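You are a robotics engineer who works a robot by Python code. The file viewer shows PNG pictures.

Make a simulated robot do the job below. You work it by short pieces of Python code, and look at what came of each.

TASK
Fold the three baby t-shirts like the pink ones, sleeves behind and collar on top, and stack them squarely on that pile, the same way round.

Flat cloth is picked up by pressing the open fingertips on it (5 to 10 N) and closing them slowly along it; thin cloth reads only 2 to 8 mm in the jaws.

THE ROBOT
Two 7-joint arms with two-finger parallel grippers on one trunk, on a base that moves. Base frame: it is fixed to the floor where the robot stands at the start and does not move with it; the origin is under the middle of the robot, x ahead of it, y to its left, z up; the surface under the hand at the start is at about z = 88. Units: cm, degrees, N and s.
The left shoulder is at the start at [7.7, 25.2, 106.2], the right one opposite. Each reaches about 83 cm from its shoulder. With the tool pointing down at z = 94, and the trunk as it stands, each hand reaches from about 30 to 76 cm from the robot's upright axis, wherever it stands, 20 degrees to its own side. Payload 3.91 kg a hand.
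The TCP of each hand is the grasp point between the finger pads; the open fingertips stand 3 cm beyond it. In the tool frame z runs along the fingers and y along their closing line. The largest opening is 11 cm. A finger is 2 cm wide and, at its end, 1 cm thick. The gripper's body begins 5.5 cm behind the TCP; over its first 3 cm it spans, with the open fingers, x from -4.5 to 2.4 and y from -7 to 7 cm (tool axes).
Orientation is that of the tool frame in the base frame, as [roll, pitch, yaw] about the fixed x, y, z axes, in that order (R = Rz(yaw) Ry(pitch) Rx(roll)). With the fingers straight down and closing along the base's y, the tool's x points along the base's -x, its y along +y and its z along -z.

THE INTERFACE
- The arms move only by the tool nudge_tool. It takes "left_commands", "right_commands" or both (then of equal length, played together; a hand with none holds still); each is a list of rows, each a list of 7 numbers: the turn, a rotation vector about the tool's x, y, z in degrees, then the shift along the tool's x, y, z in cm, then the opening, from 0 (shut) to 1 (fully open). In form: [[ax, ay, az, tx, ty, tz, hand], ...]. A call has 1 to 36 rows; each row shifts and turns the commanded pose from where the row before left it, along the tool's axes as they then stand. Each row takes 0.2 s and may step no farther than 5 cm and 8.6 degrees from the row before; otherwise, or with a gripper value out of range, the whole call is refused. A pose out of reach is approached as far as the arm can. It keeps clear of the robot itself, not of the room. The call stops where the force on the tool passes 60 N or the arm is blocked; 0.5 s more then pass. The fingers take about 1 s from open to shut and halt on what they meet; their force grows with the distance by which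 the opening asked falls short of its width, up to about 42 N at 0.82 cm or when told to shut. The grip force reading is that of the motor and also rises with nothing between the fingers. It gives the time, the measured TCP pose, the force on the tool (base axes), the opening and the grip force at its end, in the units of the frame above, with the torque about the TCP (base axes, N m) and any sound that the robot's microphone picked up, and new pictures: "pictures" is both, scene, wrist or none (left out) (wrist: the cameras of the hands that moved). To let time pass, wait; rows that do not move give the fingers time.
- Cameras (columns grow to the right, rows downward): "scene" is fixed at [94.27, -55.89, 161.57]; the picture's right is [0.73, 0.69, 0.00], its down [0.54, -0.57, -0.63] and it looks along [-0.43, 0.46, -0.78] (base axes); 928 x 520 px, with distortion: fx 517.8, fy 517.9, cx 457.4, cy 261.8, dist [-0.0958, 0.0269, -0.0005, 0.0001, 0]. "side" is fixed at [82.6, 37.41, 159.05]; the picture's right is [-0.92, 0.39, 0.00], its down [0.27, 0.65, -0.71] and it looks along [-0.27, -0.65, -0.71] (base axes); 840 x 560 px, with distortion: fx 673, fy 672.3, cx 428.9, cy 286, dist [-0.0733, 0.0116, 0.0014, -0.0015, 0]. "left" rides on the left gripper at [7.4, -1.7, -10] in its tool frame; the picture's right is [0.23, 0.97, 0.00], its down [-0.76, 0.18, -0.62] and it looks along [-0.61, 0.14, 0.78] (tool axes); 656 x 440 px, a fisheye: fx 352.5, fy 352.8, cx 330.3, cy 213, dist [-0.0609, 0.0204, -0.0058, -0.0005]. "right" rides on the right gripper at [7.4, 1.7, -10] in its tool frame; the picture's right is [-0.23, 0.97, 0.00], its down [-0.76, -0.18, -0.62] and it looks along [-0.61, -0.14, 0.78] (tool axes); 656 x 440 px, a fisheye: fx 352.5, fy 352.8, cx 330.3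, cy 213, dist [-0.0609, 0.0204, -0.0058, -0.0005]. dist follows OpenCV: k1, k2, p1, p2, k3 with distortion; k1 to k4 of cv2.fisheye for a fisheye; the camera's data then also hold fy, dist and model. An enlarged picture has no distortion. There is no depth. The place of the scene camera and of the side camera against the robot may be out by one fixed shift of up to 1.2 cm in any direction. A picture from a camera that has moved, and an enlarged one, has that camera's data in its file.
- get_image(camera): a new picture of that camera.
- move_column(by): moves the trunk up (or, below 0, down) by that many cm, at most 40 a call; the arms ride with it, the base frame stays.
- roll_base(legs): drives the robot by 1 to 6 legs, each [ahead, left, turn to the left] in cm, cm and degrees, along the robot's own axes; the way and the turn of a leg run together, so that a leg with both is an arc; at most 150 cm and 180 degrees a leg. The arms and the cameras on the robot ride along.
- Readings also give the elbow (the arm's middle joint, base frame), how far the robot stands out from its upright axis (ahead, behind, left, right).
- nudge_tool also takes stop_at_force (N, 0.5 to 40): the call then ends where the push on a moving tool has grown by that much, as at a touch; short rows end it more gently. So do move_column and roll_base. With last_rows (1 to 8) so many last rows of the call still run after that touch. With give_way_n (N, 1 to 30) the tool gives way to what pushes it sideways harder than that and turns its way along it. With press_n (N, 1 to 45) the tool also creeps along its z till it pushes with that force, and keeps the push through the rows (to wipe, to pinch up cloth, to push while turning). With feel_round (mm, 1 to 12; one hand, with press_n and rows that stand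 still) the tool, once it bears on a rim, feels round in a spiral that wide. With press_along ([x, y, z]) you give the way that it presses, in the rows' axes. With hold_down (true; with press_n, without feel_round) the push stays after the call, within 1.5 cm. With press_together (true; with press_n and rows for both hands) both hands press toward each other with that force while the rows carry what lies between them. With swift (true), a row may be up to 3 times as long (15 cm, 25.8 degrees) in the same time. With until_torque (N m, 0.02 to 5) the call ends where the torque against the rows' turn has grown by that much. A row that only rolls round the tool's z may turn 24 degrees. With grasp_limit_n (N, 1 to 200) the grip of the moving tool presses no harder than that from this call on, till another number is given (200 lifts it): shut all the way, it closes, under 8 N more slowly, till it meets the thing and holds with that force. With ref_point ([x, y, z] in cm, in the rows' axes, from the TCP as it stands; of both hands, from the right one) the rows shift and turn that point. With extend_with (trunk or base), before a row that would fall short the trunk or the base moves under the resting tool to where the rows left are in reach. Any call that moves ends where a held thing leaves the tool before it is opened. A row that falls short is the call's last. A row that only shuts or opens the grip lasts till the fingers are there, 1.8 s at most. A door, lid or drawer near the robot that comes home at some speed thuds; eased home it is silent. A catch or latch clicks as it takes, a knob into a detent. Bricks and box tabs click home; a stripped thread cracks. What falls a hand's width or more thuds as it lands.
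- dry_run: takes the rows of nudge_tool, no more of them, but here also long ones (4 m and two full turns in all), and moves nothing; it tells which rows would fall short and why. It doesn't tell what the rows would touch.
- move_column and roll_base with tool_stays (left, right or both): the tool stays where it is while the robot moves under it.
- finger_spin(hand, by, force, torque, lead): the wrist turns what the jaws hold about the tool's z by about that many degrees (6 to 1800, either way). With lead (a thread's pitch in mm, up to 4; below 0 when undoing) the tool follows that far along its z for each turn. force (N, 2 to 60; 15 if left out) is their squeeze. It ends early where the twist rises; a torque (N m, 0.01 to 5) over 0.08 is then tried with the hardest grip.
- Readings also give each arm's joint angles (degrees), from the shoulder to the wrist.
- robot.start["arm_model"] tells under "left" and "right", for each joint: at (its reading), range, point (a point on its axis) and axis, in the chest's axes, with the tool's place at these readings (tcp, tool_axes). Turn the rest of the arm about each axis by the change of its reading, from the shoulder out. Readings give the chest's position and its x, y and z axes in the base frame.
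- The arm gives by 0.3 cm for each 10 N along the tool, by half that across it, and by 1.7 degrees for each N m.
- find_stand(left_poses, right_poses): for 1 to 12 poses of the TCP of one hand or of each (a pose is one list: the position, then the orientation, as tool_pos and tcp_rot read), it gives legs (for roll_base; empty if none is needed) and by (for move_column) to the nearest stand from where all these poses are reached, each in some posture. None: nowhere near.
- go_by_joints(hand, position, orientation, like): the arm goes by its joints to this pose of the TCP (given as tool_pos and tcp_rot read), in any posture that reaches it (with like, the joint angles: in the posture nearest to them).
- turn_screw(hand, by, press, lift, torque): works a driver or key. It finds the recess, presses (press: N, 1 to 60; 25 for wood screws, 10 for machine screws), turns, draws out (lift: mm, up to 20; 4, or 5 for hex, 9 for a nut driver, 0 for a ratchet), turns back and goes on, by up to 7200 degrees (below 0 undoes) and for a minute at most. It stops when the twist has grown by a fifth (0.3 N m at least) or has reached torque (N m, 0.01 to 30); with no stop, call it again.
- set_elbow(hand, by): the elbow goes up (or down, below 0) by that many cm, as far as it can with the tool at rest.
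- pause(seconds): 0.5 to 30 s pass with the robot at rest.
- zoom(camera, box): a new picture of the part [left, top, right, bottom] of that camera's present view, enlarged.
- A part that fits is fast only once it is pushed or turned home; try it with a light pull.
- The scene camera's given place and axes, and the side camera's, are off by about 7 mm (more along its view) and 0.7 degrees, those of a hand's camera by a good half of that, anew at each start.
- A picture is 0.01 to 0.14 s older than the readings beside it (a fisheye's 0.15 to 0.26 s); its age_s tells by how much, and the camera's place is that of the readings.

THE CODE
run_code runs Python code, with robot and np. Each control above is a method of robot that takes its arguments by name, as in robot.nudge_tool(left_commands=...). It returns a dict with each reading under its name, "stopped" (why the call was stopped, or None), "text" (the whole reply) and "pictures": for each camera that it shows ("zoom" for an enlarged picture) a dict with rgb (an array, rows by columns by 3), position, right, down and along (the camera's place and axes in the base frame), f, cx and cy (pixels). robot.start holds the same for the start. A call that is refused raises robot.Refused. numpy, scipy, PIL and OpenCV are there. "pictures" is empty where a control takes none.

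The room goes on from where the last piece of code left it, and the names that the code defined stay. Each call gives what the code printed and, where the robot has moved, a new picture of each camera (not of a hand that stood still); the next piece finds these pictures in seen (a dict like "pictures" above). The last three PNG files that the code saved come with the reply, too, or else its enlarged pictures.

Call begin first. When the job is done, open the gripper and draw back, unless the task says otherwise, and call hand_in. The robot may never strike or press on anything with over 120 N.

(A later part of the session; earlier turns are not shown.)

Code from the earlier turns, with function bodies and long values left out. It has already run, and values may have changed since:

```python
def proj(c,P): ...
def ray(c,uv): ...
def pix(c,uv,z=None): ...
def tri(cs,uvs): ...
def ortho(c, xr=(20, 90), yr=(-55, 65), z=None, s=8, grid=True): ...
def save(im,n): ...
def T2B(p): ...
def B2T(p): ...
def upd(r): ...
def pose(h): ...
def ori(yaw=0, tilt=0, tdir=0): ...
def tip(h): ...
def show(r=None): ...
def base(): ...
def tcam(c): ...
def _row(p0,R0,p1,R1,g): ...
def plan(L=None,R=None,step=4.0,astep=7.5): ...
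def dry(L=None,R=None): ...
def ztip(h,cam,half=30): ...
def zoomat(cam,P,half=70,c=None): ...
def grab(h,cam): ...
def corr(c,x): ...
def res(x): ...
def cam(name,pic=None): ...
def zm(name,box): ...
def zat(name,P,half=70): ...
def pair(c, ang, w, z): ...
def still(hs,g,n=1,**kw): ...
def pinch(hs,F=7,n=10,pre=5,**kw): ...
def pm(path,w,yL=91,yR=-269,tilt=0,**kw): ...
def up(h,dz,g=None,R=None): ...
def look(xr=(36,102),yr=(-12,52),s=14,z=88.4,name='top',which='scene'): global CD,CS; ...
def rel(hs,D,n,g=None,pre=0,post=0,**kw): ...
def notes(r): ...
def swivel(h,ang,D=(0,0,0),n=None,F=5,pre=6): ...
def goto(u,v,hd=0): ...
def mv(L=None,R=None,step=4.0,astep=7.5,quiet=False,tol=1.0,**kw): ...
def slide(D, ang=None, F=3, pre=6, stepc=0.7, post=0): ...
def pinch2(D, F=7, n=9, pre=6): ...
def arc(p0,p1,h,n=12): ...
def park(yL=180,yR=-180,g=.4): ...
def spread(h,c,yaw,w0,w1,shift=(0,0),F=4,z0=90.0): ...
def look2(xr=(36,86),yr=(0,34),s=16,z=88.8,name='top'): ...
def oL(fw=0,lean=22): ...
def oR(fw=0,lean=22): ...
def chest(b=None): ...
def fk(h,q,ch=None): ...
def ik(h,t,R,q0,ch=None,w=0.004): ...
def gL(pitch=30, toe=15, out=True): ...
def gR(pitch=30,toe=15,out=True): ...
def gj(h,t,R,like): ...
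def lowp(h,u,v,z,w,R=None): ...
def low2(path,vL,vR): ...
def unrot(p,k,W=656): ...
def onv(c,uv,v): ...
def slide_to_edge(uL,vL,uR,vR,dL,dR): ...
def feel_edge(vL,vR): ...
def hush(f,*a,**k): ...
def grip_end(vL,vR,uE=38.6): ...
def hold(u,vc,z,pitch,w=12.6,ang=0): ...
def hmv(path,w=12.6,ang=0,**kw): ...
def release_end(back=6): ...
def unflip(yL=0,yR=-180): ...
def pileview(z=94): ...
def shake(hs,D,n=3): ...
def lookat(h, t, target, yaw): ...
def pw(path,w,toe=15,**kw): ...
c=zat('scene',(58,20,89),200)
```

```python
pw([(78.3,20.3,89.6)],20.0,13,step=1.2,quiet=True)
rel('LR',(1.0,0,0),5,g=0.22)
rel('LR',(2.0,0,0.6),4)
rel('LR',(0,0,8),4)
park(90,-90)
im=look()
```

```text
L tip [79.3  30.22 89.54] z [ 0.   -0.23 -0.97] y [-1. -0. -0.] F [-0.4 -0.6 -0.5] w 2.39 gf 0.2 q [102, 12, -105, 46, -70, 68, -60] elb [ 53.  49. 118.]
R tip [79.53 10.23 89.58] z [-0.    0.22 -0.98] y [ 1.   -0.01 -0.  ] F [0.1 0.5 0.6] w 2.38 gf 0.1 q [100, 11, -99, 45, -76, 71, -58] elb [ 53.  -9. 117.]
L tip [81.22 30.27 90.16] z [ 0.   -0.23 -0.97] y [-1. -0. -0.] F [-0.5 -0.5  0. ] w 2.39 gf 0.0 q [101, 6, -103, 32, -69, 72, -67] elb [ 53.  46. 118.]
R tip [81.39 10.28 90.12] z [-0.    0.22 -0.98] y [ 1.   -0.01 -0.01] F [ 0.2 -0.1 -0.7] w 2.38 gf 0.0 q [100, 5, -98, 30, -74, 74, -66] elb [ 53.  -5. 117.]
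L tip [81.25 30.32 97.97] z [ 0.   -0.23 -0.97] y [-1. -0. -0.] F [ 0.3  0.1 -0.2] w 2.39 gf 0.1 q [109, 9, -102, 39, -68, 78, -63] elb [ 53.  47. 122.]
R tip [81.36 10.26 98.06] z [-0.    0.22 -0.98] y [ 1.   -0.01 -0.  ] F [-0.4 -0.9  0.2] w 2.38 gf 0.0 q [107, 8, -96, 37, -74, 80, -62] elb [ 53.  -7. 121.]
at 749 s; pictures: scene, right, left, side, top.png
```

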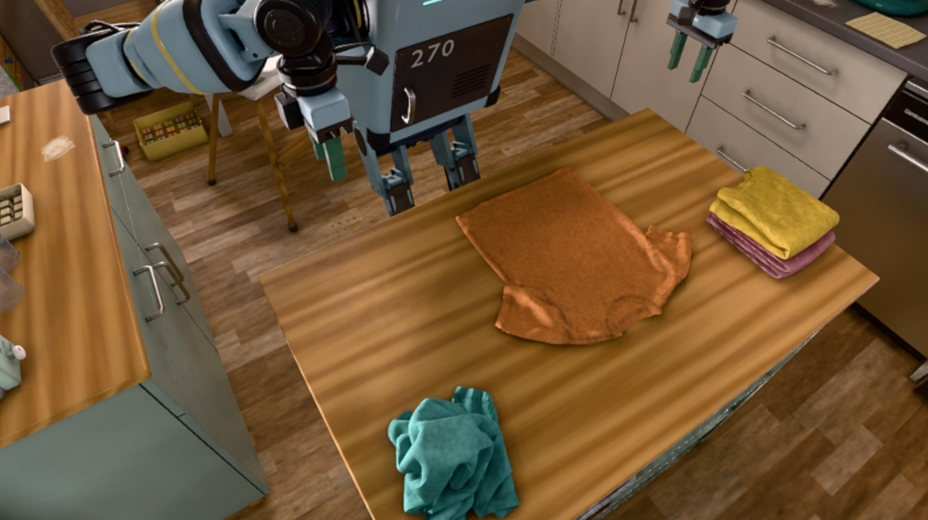

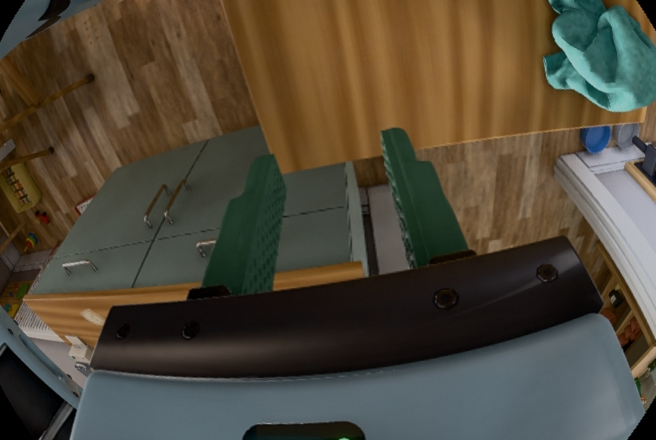

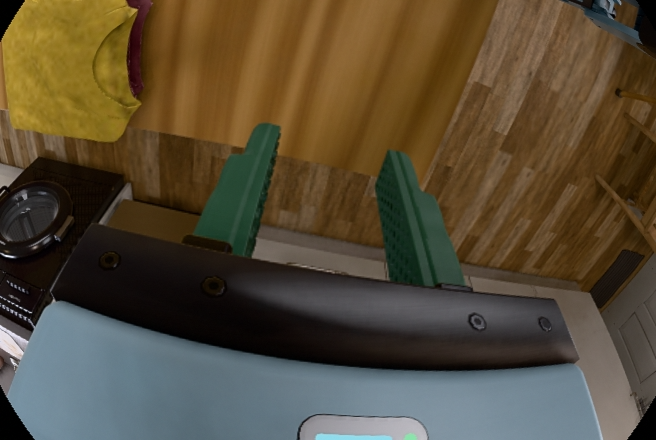

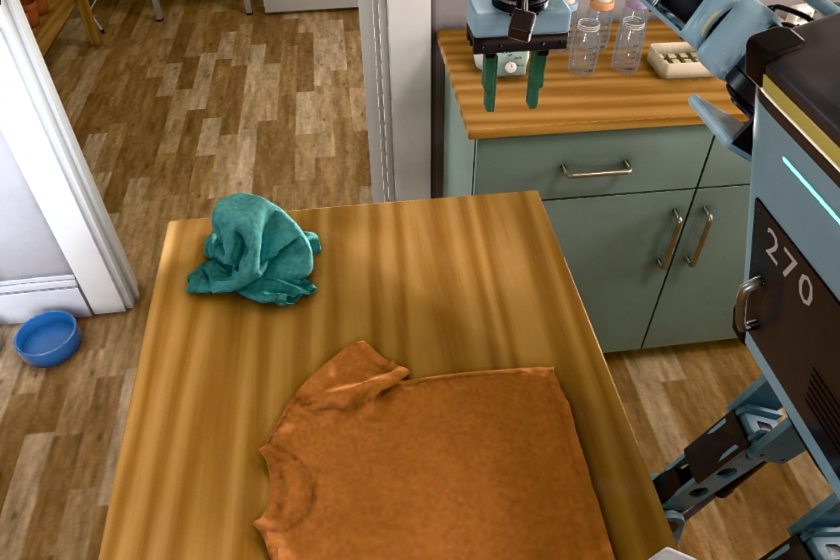

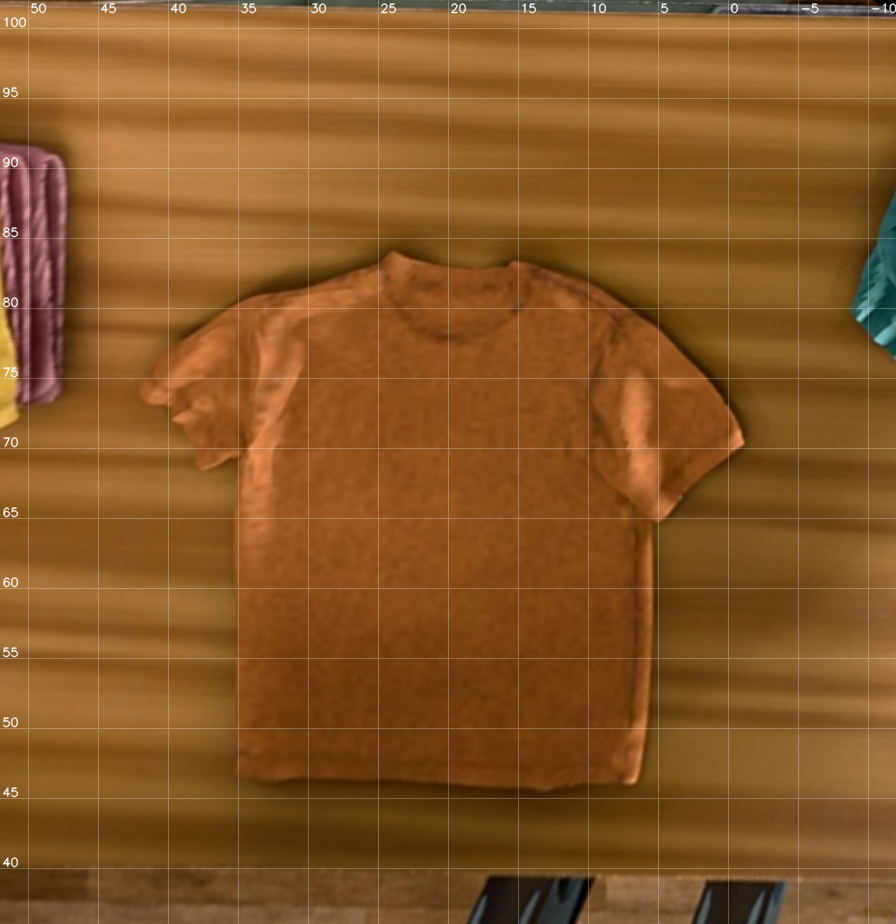

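```python
a=zat('scene',(75,35,89),55); save(a['rgb'],'a')
b=zat('scene',(72,6,89),65); save(b['rgb'],'b')
c=zat('side',(70,8,89),110); save(c['rgb'],'c')
```

```text
at 749 s; pictures: a.png, b.png, c.png
```

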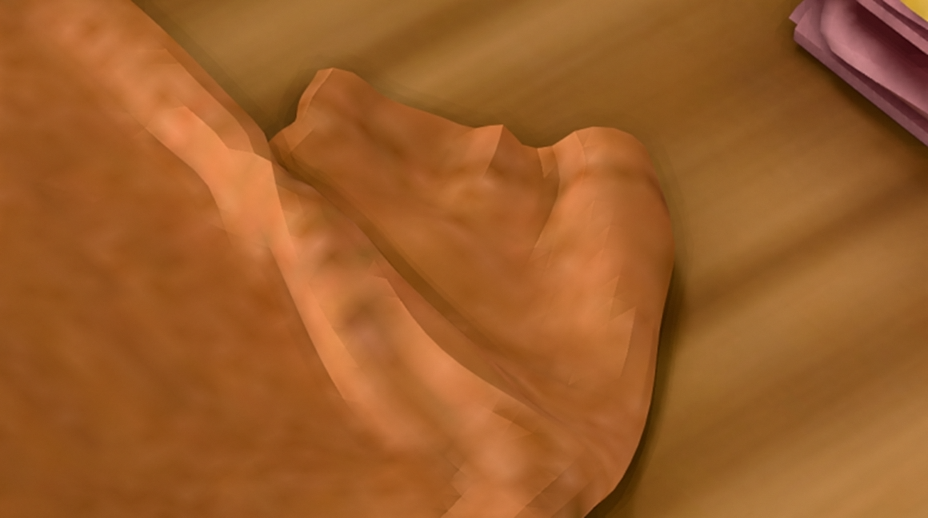

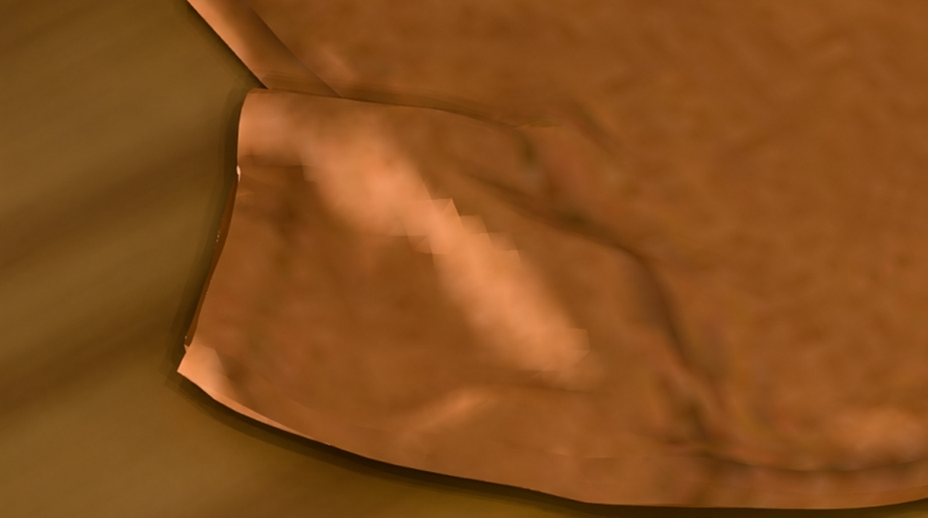

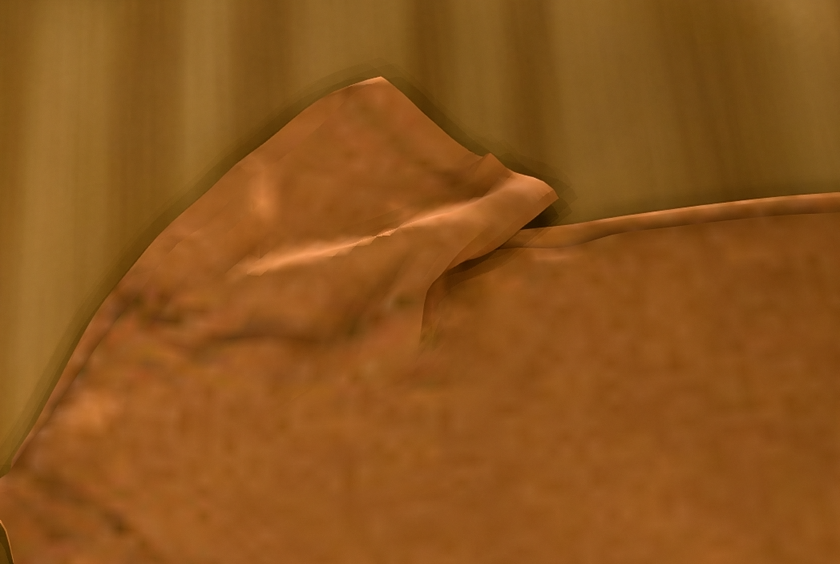

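```python
mv(L=[((71.8,37.8,96),ori(90),0.)],R=[((68.6,3.0,96),ori(-90),0.)],quiet=True)
mv(L=[((71.8,37.8,89.3),None)],R=[((68.6,3.0,89.3),None)],step=1.5)
slide({'L':(0.3,3.3),'R':(2.4,-3.0)},F=3,pre=6,stepc=0.4)
rel('LR',(0,0,7),4)
park(90,-90)
im=look()
```

```text
L tip [71.84 37.81 89.36] z [ 0.01  0.   -1.  ] y [-1.   -0.   -0.01] F [-0.2  0.8 -0.2] w 0.01 gf 32.6 q [109, 27, -112, 78, -84, 70, -41] elb [ 51.  58. 122.]
R tip [68.57  3.01 89.18] z [-0.  0. -1.] y [ 1.    0.01 -0.  ] F [-0.   0.5  0.9] w 0.0 gf 32.5 q [106, 31, -106, 87, -90, 73, -34] elb [ 50. -20. 120.]
L tip [72.02 41.02 88.21] z [ 0.01 -0.   -1.  ] y [-1.   -0.   -0.01] F [ 1.1 -2.3  2.9] w 0.01 gf 32.3 q [108, 30, -112, 78, -84, 69, -44] elb [ 50.  60. 121.]
R tip [7.086e+01 5.000e-02 8.821e+01] z [-0.  0. -1.] y [ 1.    0.01 -0.  ] F [-0.5  1.2  1.6] w 0.0 gf 32.4 q [105, 32, -106, 81, -89, 73, -41] elb [ 49. -21. 119.]
L tip [71.94 40.99 95.09] z [ 0.01  0.   -1.  ] y [-1.   -0.   -0.01] F [-0.2 -0.4 -0.8] w 0.01 gf 32.9 q [115, 32, -110, 81, -81, 76, -44] elb [ 49.  61. 124.]
R tip [7.072e+01 1.000e-02 9.515e+01] z [-0.  0. -1.] y [ 1.    0.01 -0.  ] F [-0.2  0.5 -0.2] w 0.0 gf 32.8 q [111, 34, -103, 85, -86, 79, -40] elb [ 49. -21. 122.]
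at 762 s; pictures: scene, left, side, top.png
```

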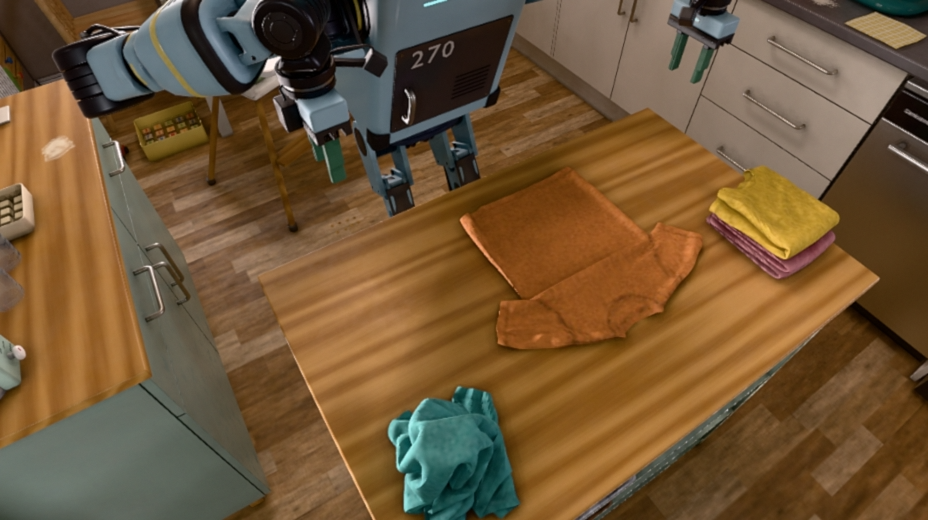

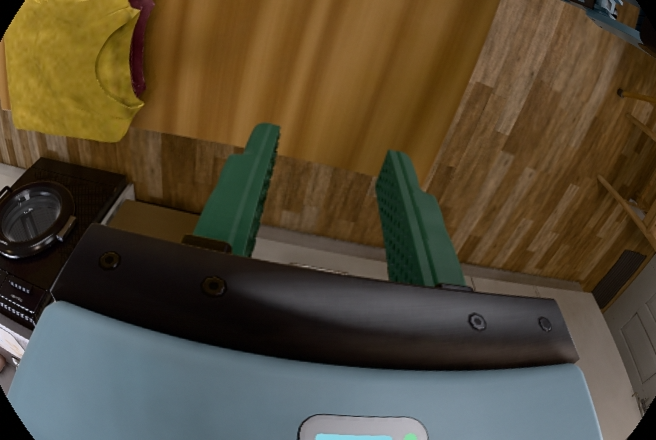

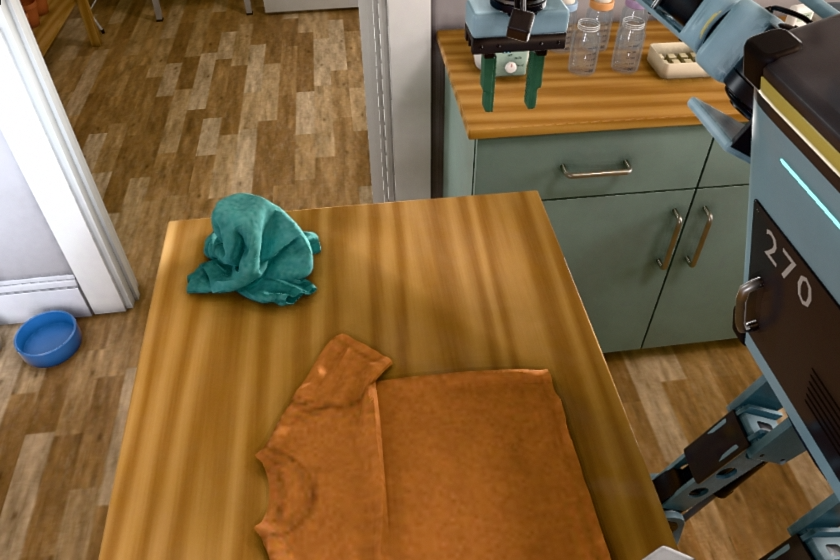

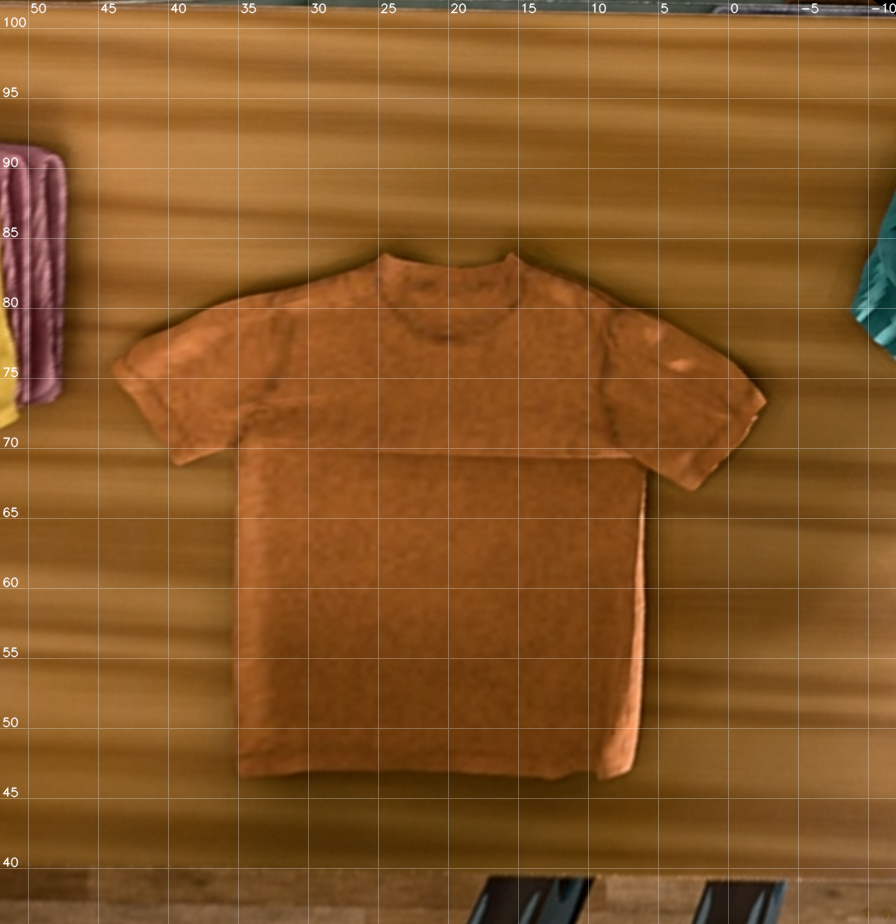

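```python
a=zat('scene',(50,9,89),50); save(a['rgb'],'a')
b=zat('scene',(70,15,89),70); save(b['rgb'],'b')
c=zat('side',(58,10,89),130); save(c['rgb'],'c')
```

```text
at 762 s; pictures: a.png, b.png, c.png
```

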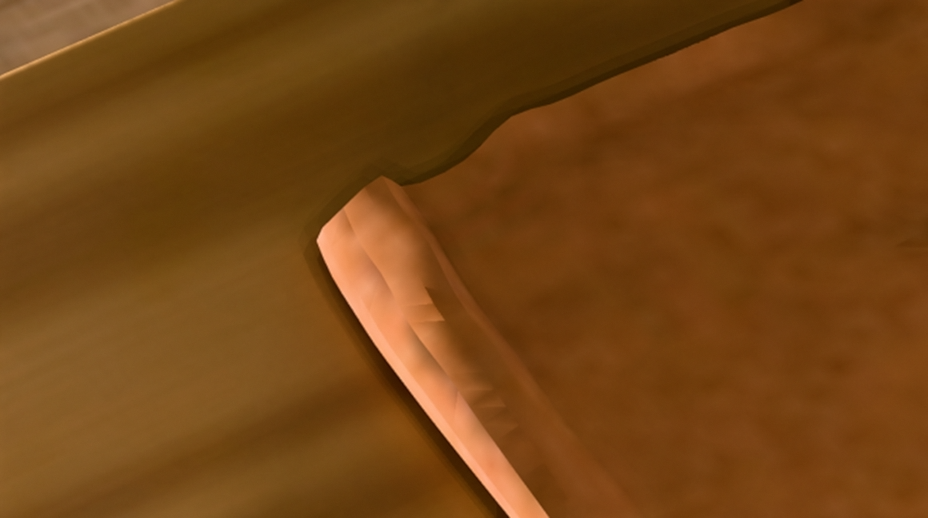

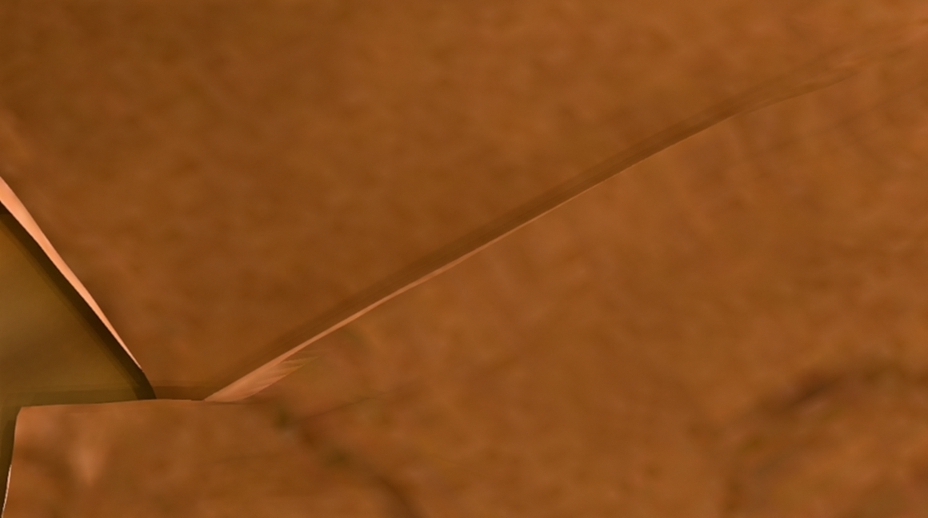

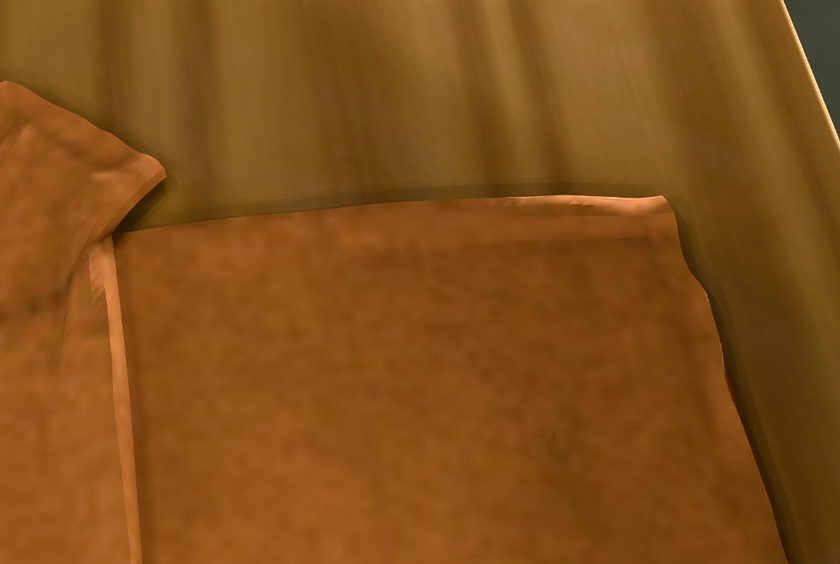

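```python
WL=[((70,24,102),ori(120),0.7),((75,15,96),ori(150),0.7)]
WR=[((48,0,102),ori(-150),0.),((49.3,11,96),ori(-180),0.)]
dry(WL,WR)
mv(WL,WR,quiet=True)
mv(L=[((75,15,89.3),None)],R=[((49.3,11,89.3),None)],step=1.5)
r=still('L',0.7,6,press_n=6,hold_down=True); show(r)
slide({'R':(-2.6,-0.8)},F=2.5,pre=6,stepc=0.3)
c=zat('side',(58,10,89),130); save(c['rgb'],'c')
```

```text
every row is in reach
L tip [75.18 14.89 89.44] z [ 0. -0. -1.] y [-0.5  -0.87  0.  ] F [-0.1  0.2  0.4] w 7.7 gf 0.0 q [102, -16, -111, 26, -75, 77, 12] elb [ 51.  33. 117.]
R tip [49.38 10.74 89.37] z [ 0.  0. -1.] y [-0. -1. -0.] F [-0.  -0.2  0.2] w 0.0 gf 30.3 q [110, 28, -112, 124, -100, 71, 99] elb [ 50. -18. 122.]
L tip [75.08 15.11 88.22] z [ 0.01 -0.   -1.  ] y [-0.49 -0.87 -0.  ] F [-0.5 -1.7  4.6] w 7.71 gf 0.0 q [100, -18, -111, 22, -75, 76, 10] elb [ 50.  32. 116.]
R tip [49.34 10.92 89.41] z [ 0.  0. -1.] y [-0. -1. -0.] F [-0.2 -0.9  0. ] w 0.0 gf 30.6 q [110, 28, -112, 124, -100, 71, 99] elb [ 50. -18. 122.]
L tip [75.08 15.1  88.21] z [ 0. -0. -1.] y [-0.5  -0.87  0.  ] F [-1.1 -0.3  6.6] w 7.71 gf 0.2 q [100, -18, -111, 22, -75, 76, 10] elb [ 50.  32. 117.]
R tip [46.76  9.93 88.33] z [ 0.  0. -1.] y [-0. -1. -0.] F [1.1 0.5 2.6] w 0.0 gf 29.8 q [108, 28, -114, 129, -105, 72, 103] elb [ 51. -19. 121.]
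at 772 s; pictures: scene, right, left, side, c.png
```

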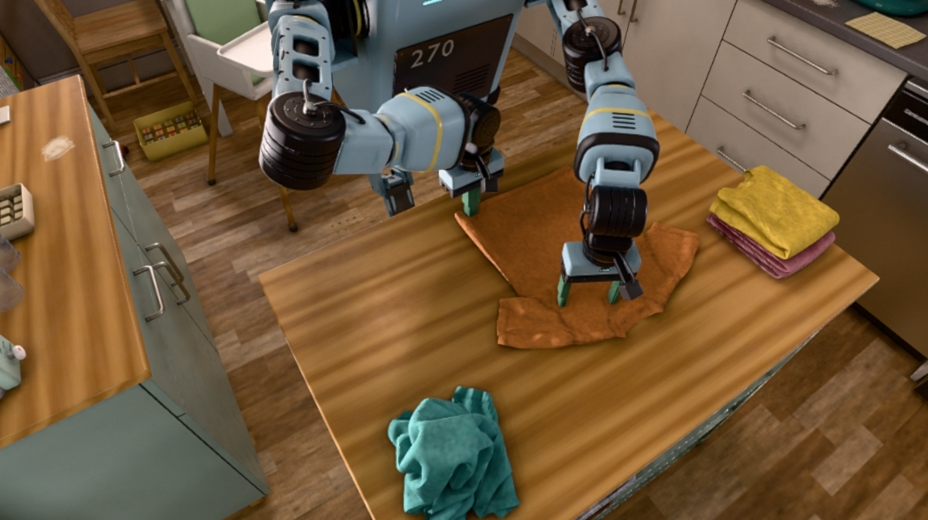

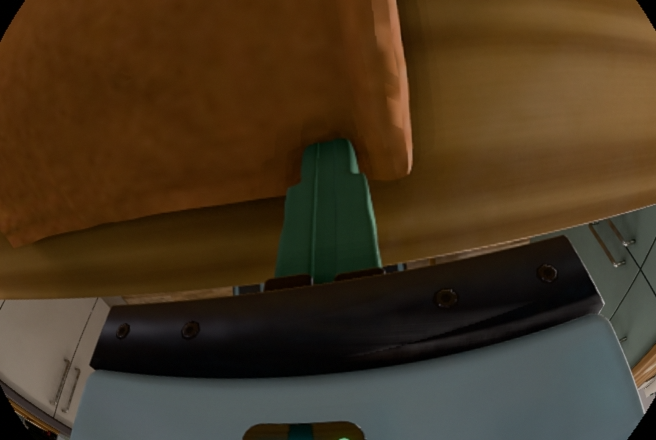

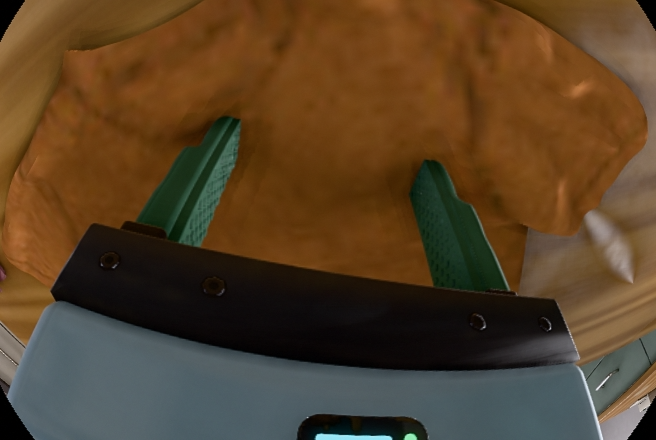

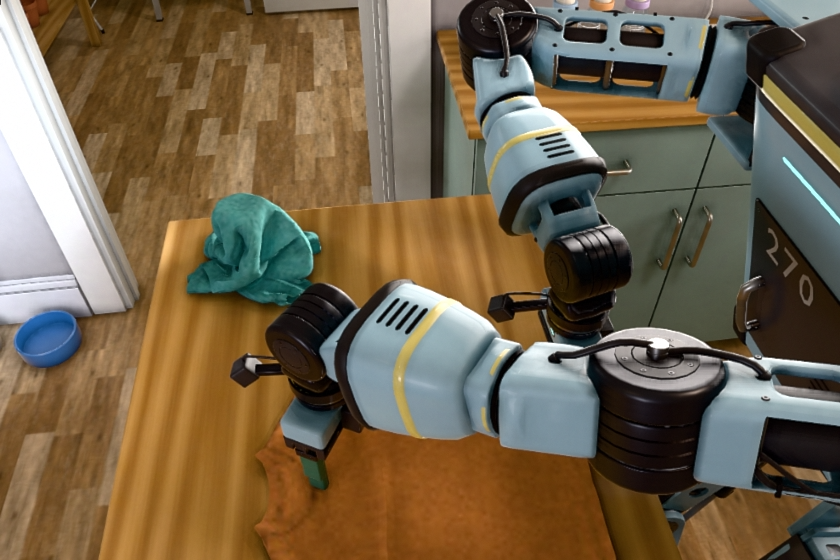

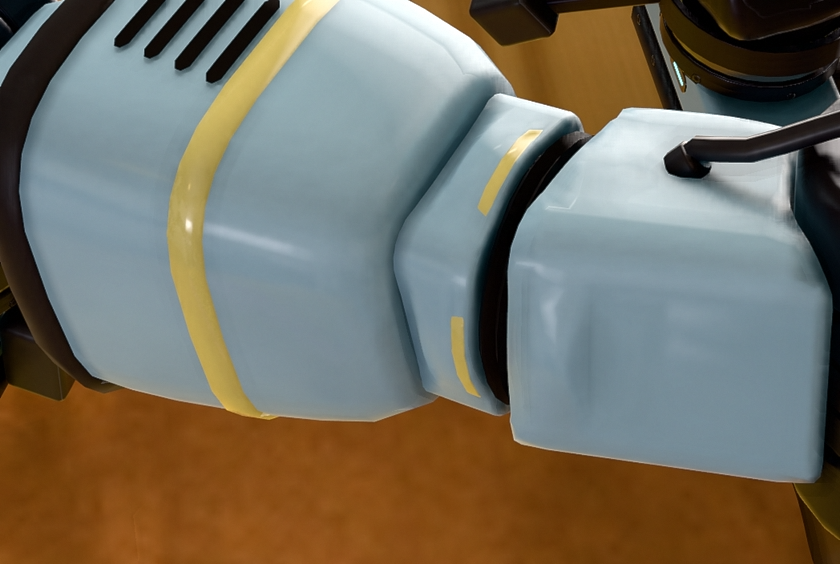

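```python
rel('R',(0,0,6),3); rel('L',(0,0,8),3)
mv(L=[((60,45,108),ori(150),0.4)],quiet=True)
mv(R=[((48,5,98),ori(-90),0.8),((48,8,94),ori(0,25,0),1.0)],quiet=False)
b=zat('right',(45,8,88.7),130); save(b['rgb'],'b')
im=look()
```

```text
L tip [75.09 15.1  88.22] z [ 0. -0. -1.] y [-0.5  -0.87  0.  ] F [-0.7  0.6  6.7] w 7.71 gf 0.4 q [100, -18, -111, 22, -75, 76, 10] elb [ 50.  32. 117.]
R tip [46.91 10.11 94.12] z [ 0.  0. -1.] y [-0. -1. -0.] F [-0.2 -0.7 -0.6] w 0.0 gf 29.9 q [114, 30, -108, 132, -95, 76, 102] elb [ 50. -20. 124.]
L tip [75.11 15.01 96.02] z [ 0. -0. -1.] y [-0.5  -0.87  0.  ] F [ 0.  -0.5 -0.8] w 7.7 gf 0.1 q [109, -13, -108, 34, -73, 81, 15] elb [ 52.  35. 122.]
R tip [46.91 10.1  94.07] z [ 0.  0. -1.] y [-0. -1. -0.] F [ 0.5 -1.2 -0.5] w 0.0 gf 30.7 q [114, 30, -108, 132, -96, 76, 102] elb [ 50. -20. 124.]
  >> right hand out of reach, approached as far as the arm can: row 24 (row 24: joint 4 at its end (1 is at the shoulder); short by 0.2 cm and 4.0 degrees)
  !! right off by 1.1 cm 18.0 deg
L tip [ 60.11  45.16 108.03] z [-0. -0. -1.] y [-0.5  -0.87  0.  ] F [0.  0.2 0.2] w 4.42 gf 0.0 q [135, 51, -110, 110, -73, 86, 26] elb [ 40.  69. 132.]
R tip [48.19  7.31 94.85] z [ 0.35 -0.06 -0.93] y [0.3  0.95 0.05] F [-0.   0.4  0.5] w 10.63 gf 0.0 q [122, 26, -118, 144, -117, 80, -40] elb [ 50. -18. 128.]
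Traceback (most recent call last):
  File "code103", line 3, in <module>
    mv(R=[((48,5,98),ori(-90),0.8),((48,8,94),ori(0,25,0),1.0)],quiet=False)
    ~~^^^^^^^^^^^^^^^^^^^^^^^^^^^^^^^^^^^^^^^^^^^^^^^^^^^^^^^^^^^^^^^^^^^^^^
  File "code32", line 17, in mv
    if bad: raise RuntimeError('fell short')
            ^^^^^^^^^^^^^^^^^^^^^^^^^^^^^^^^
RuntimeError: fell short
at 783 s; pictures: scene, right, left, side
```

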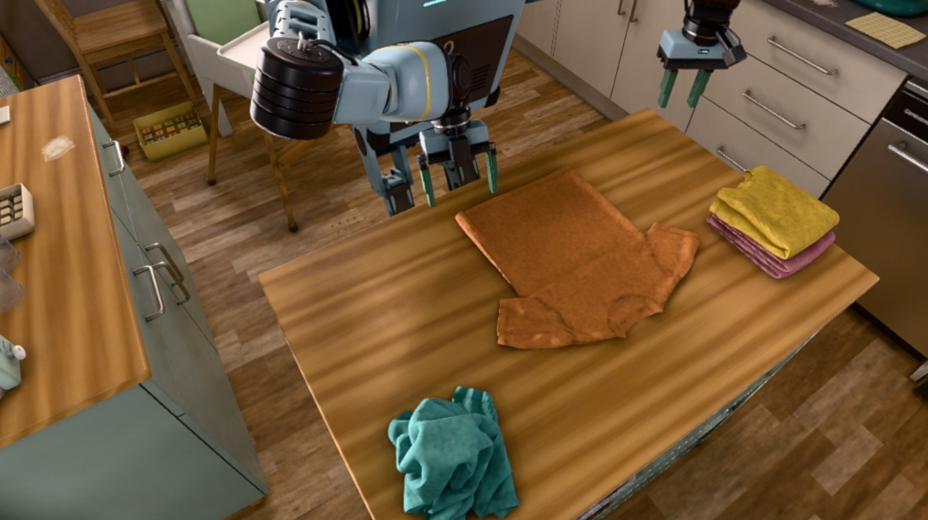

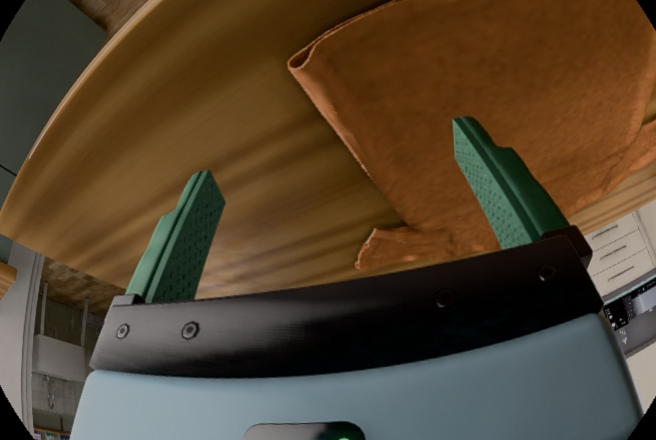

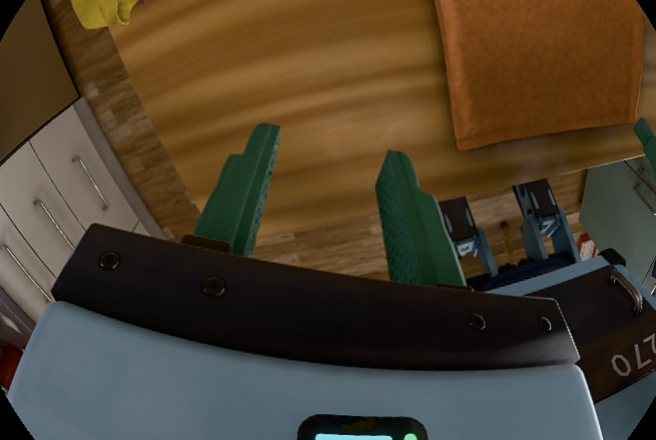

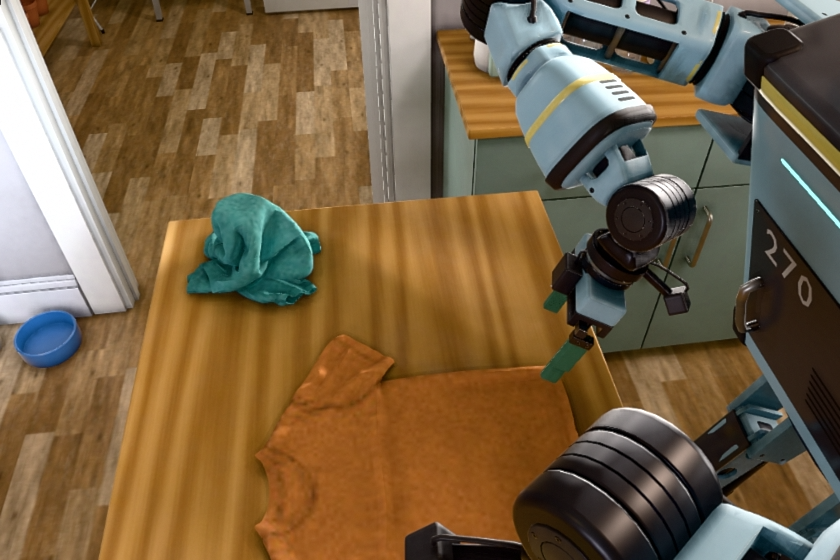

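```python
b=zm('right',[250,0,420,120]); save(b['rgb'],'b')
mv(R=[((52,0,102),ori(-90),0.4)],quiet=True)
park(180,-180)
im=look()
```

```text
at 790 s; pictures: scene, right, left, side, b.png, top.png
```

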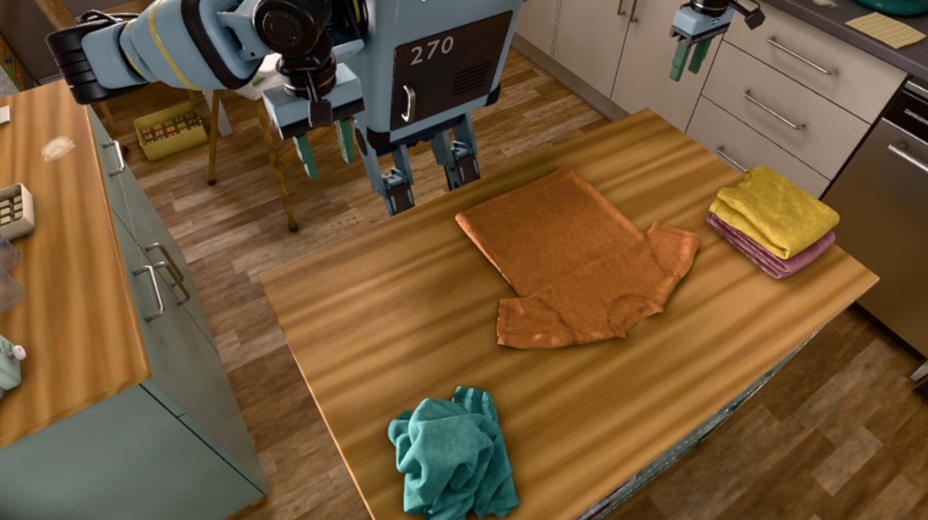

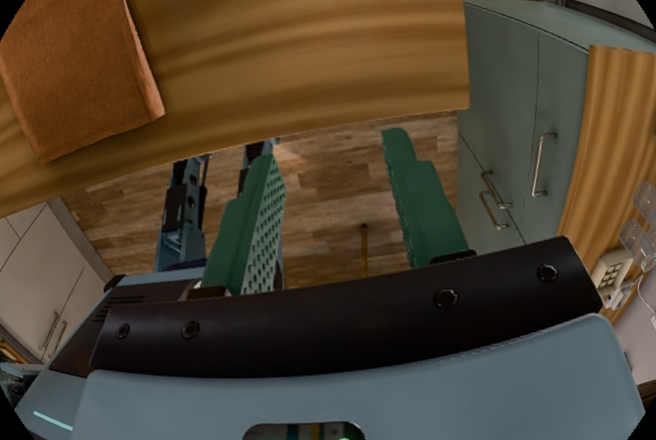

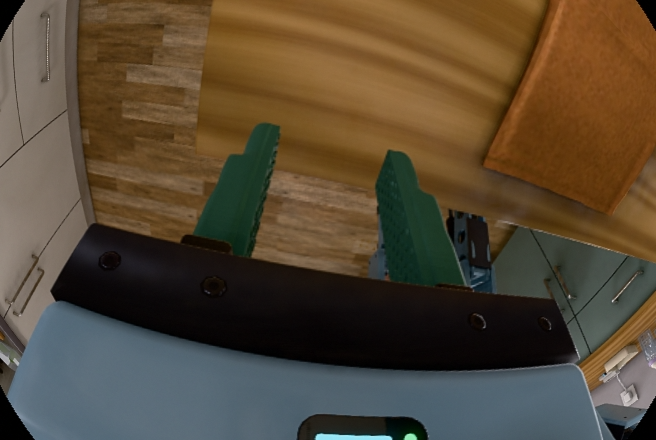

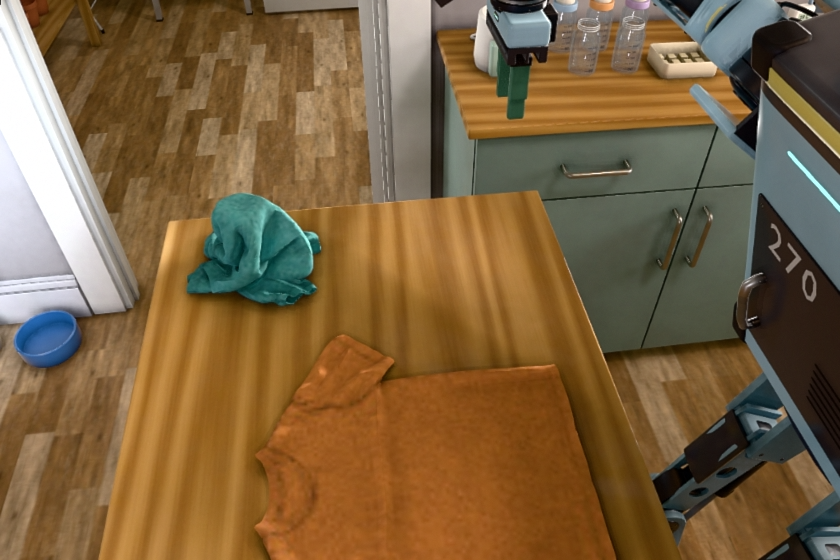

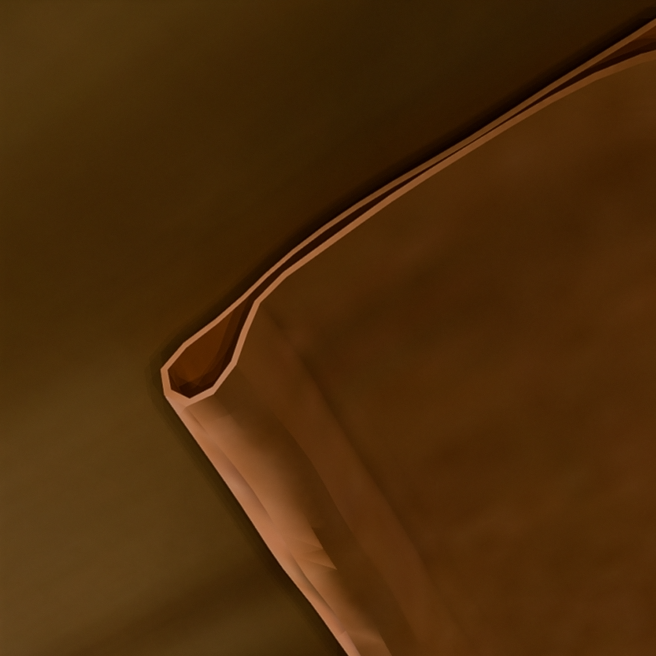

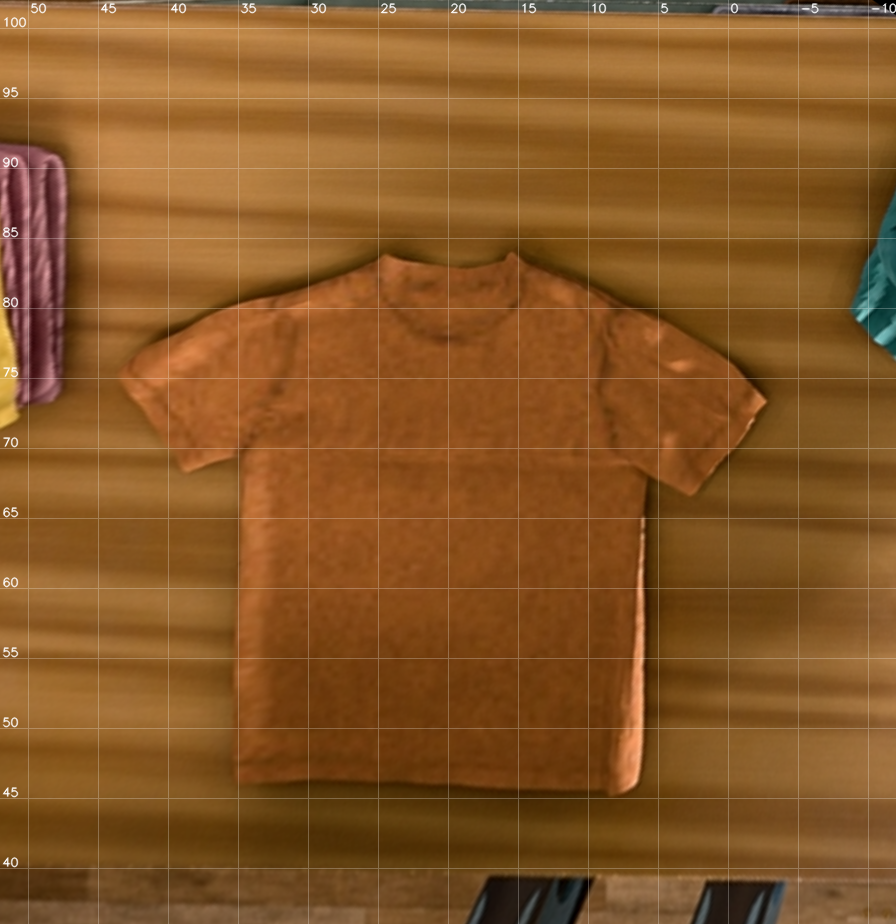

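```python
goto(16,6,20)
WL=[((50,22,102),ori(180),0.24),((48.0,7.4,96),ori(180),0.24)]
WR=[((66,-10,104),ori(-180),0.24),((73.0,0.3,96),ori(-180),0.24)]
dry(WL,WR)
```

```text
base(T) [16.1  5.2] head 20.1 chest [ 17.4   5.8 122.5] [0.9553, 0.0927, -0.2807] trunk [-47.5, 4.0] out [48.3, 28.0, 62.9, 63.8]
every row is in reach
at 793 s; pictures: scene, right, left, side
```

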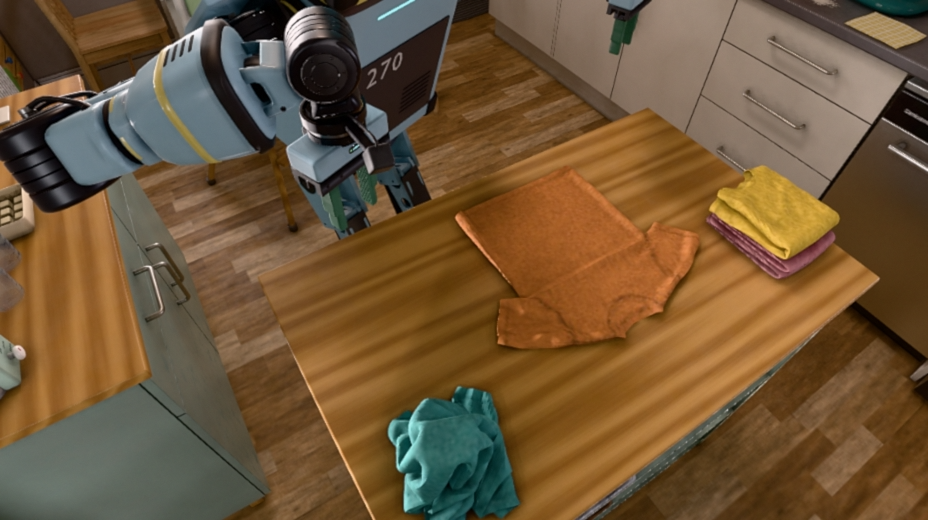

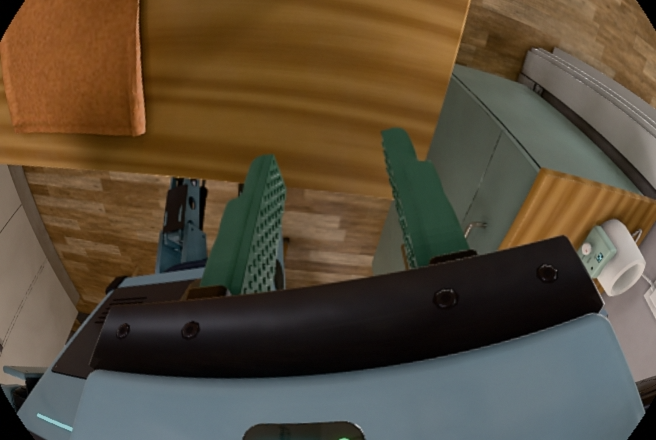

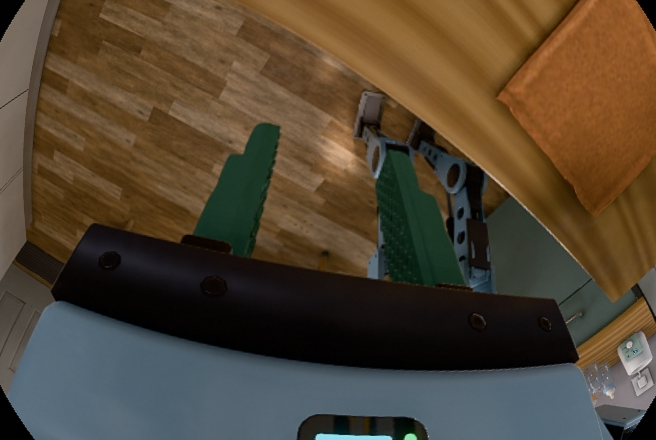

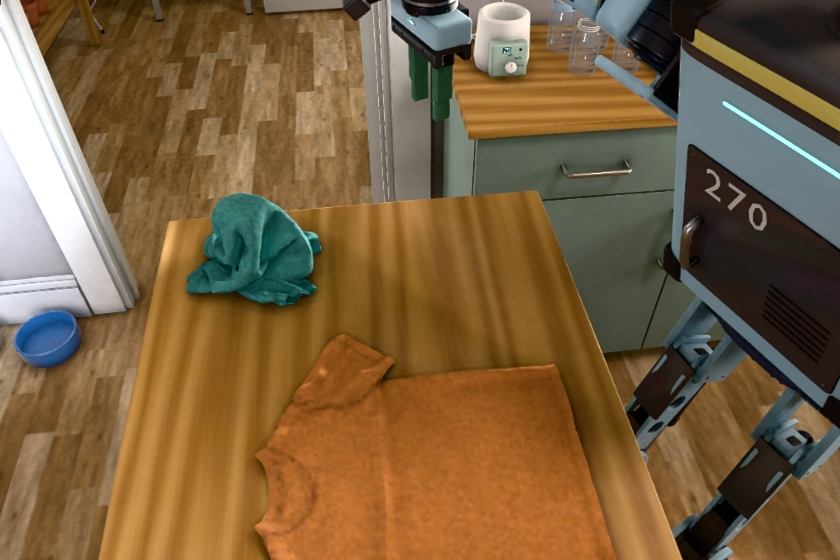

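```python
mv(WL,WR,quiet=True)
mv(L=[((48.0,7.2,91.5),None)],R=[((73.0,0.3,91.5),None)])
cl=cam('left'); cr=cam('right')
save(np.hstack([ortho(cl,(40,58),(0,16),88.6,30),ortho(cr,(64,82),(-7,9),88.6,30)]),'a')
```

```text
L tip [48.06  7.33 91.41] z [-0. -0. -1.] y [ 0. -1.  0.] F [-0.1  0.1  0.1] w 2.6 gf 0.2 q [115, -6, -112, 102, -86, 66, 86] elb [ 44.  35. 126.]
R tip [72.89  0.33 91.72] z [ 0.  0. -1.] y [ 0. -1. -0.] F [-0.7  0.1  0. ] w 2.63 gf 0.0 q [112, 40, -113, 91, -86, 70, 70] elb [ 60. -26. 124.]
at 797 s; pictures: scene, right, left, side, a.png
```

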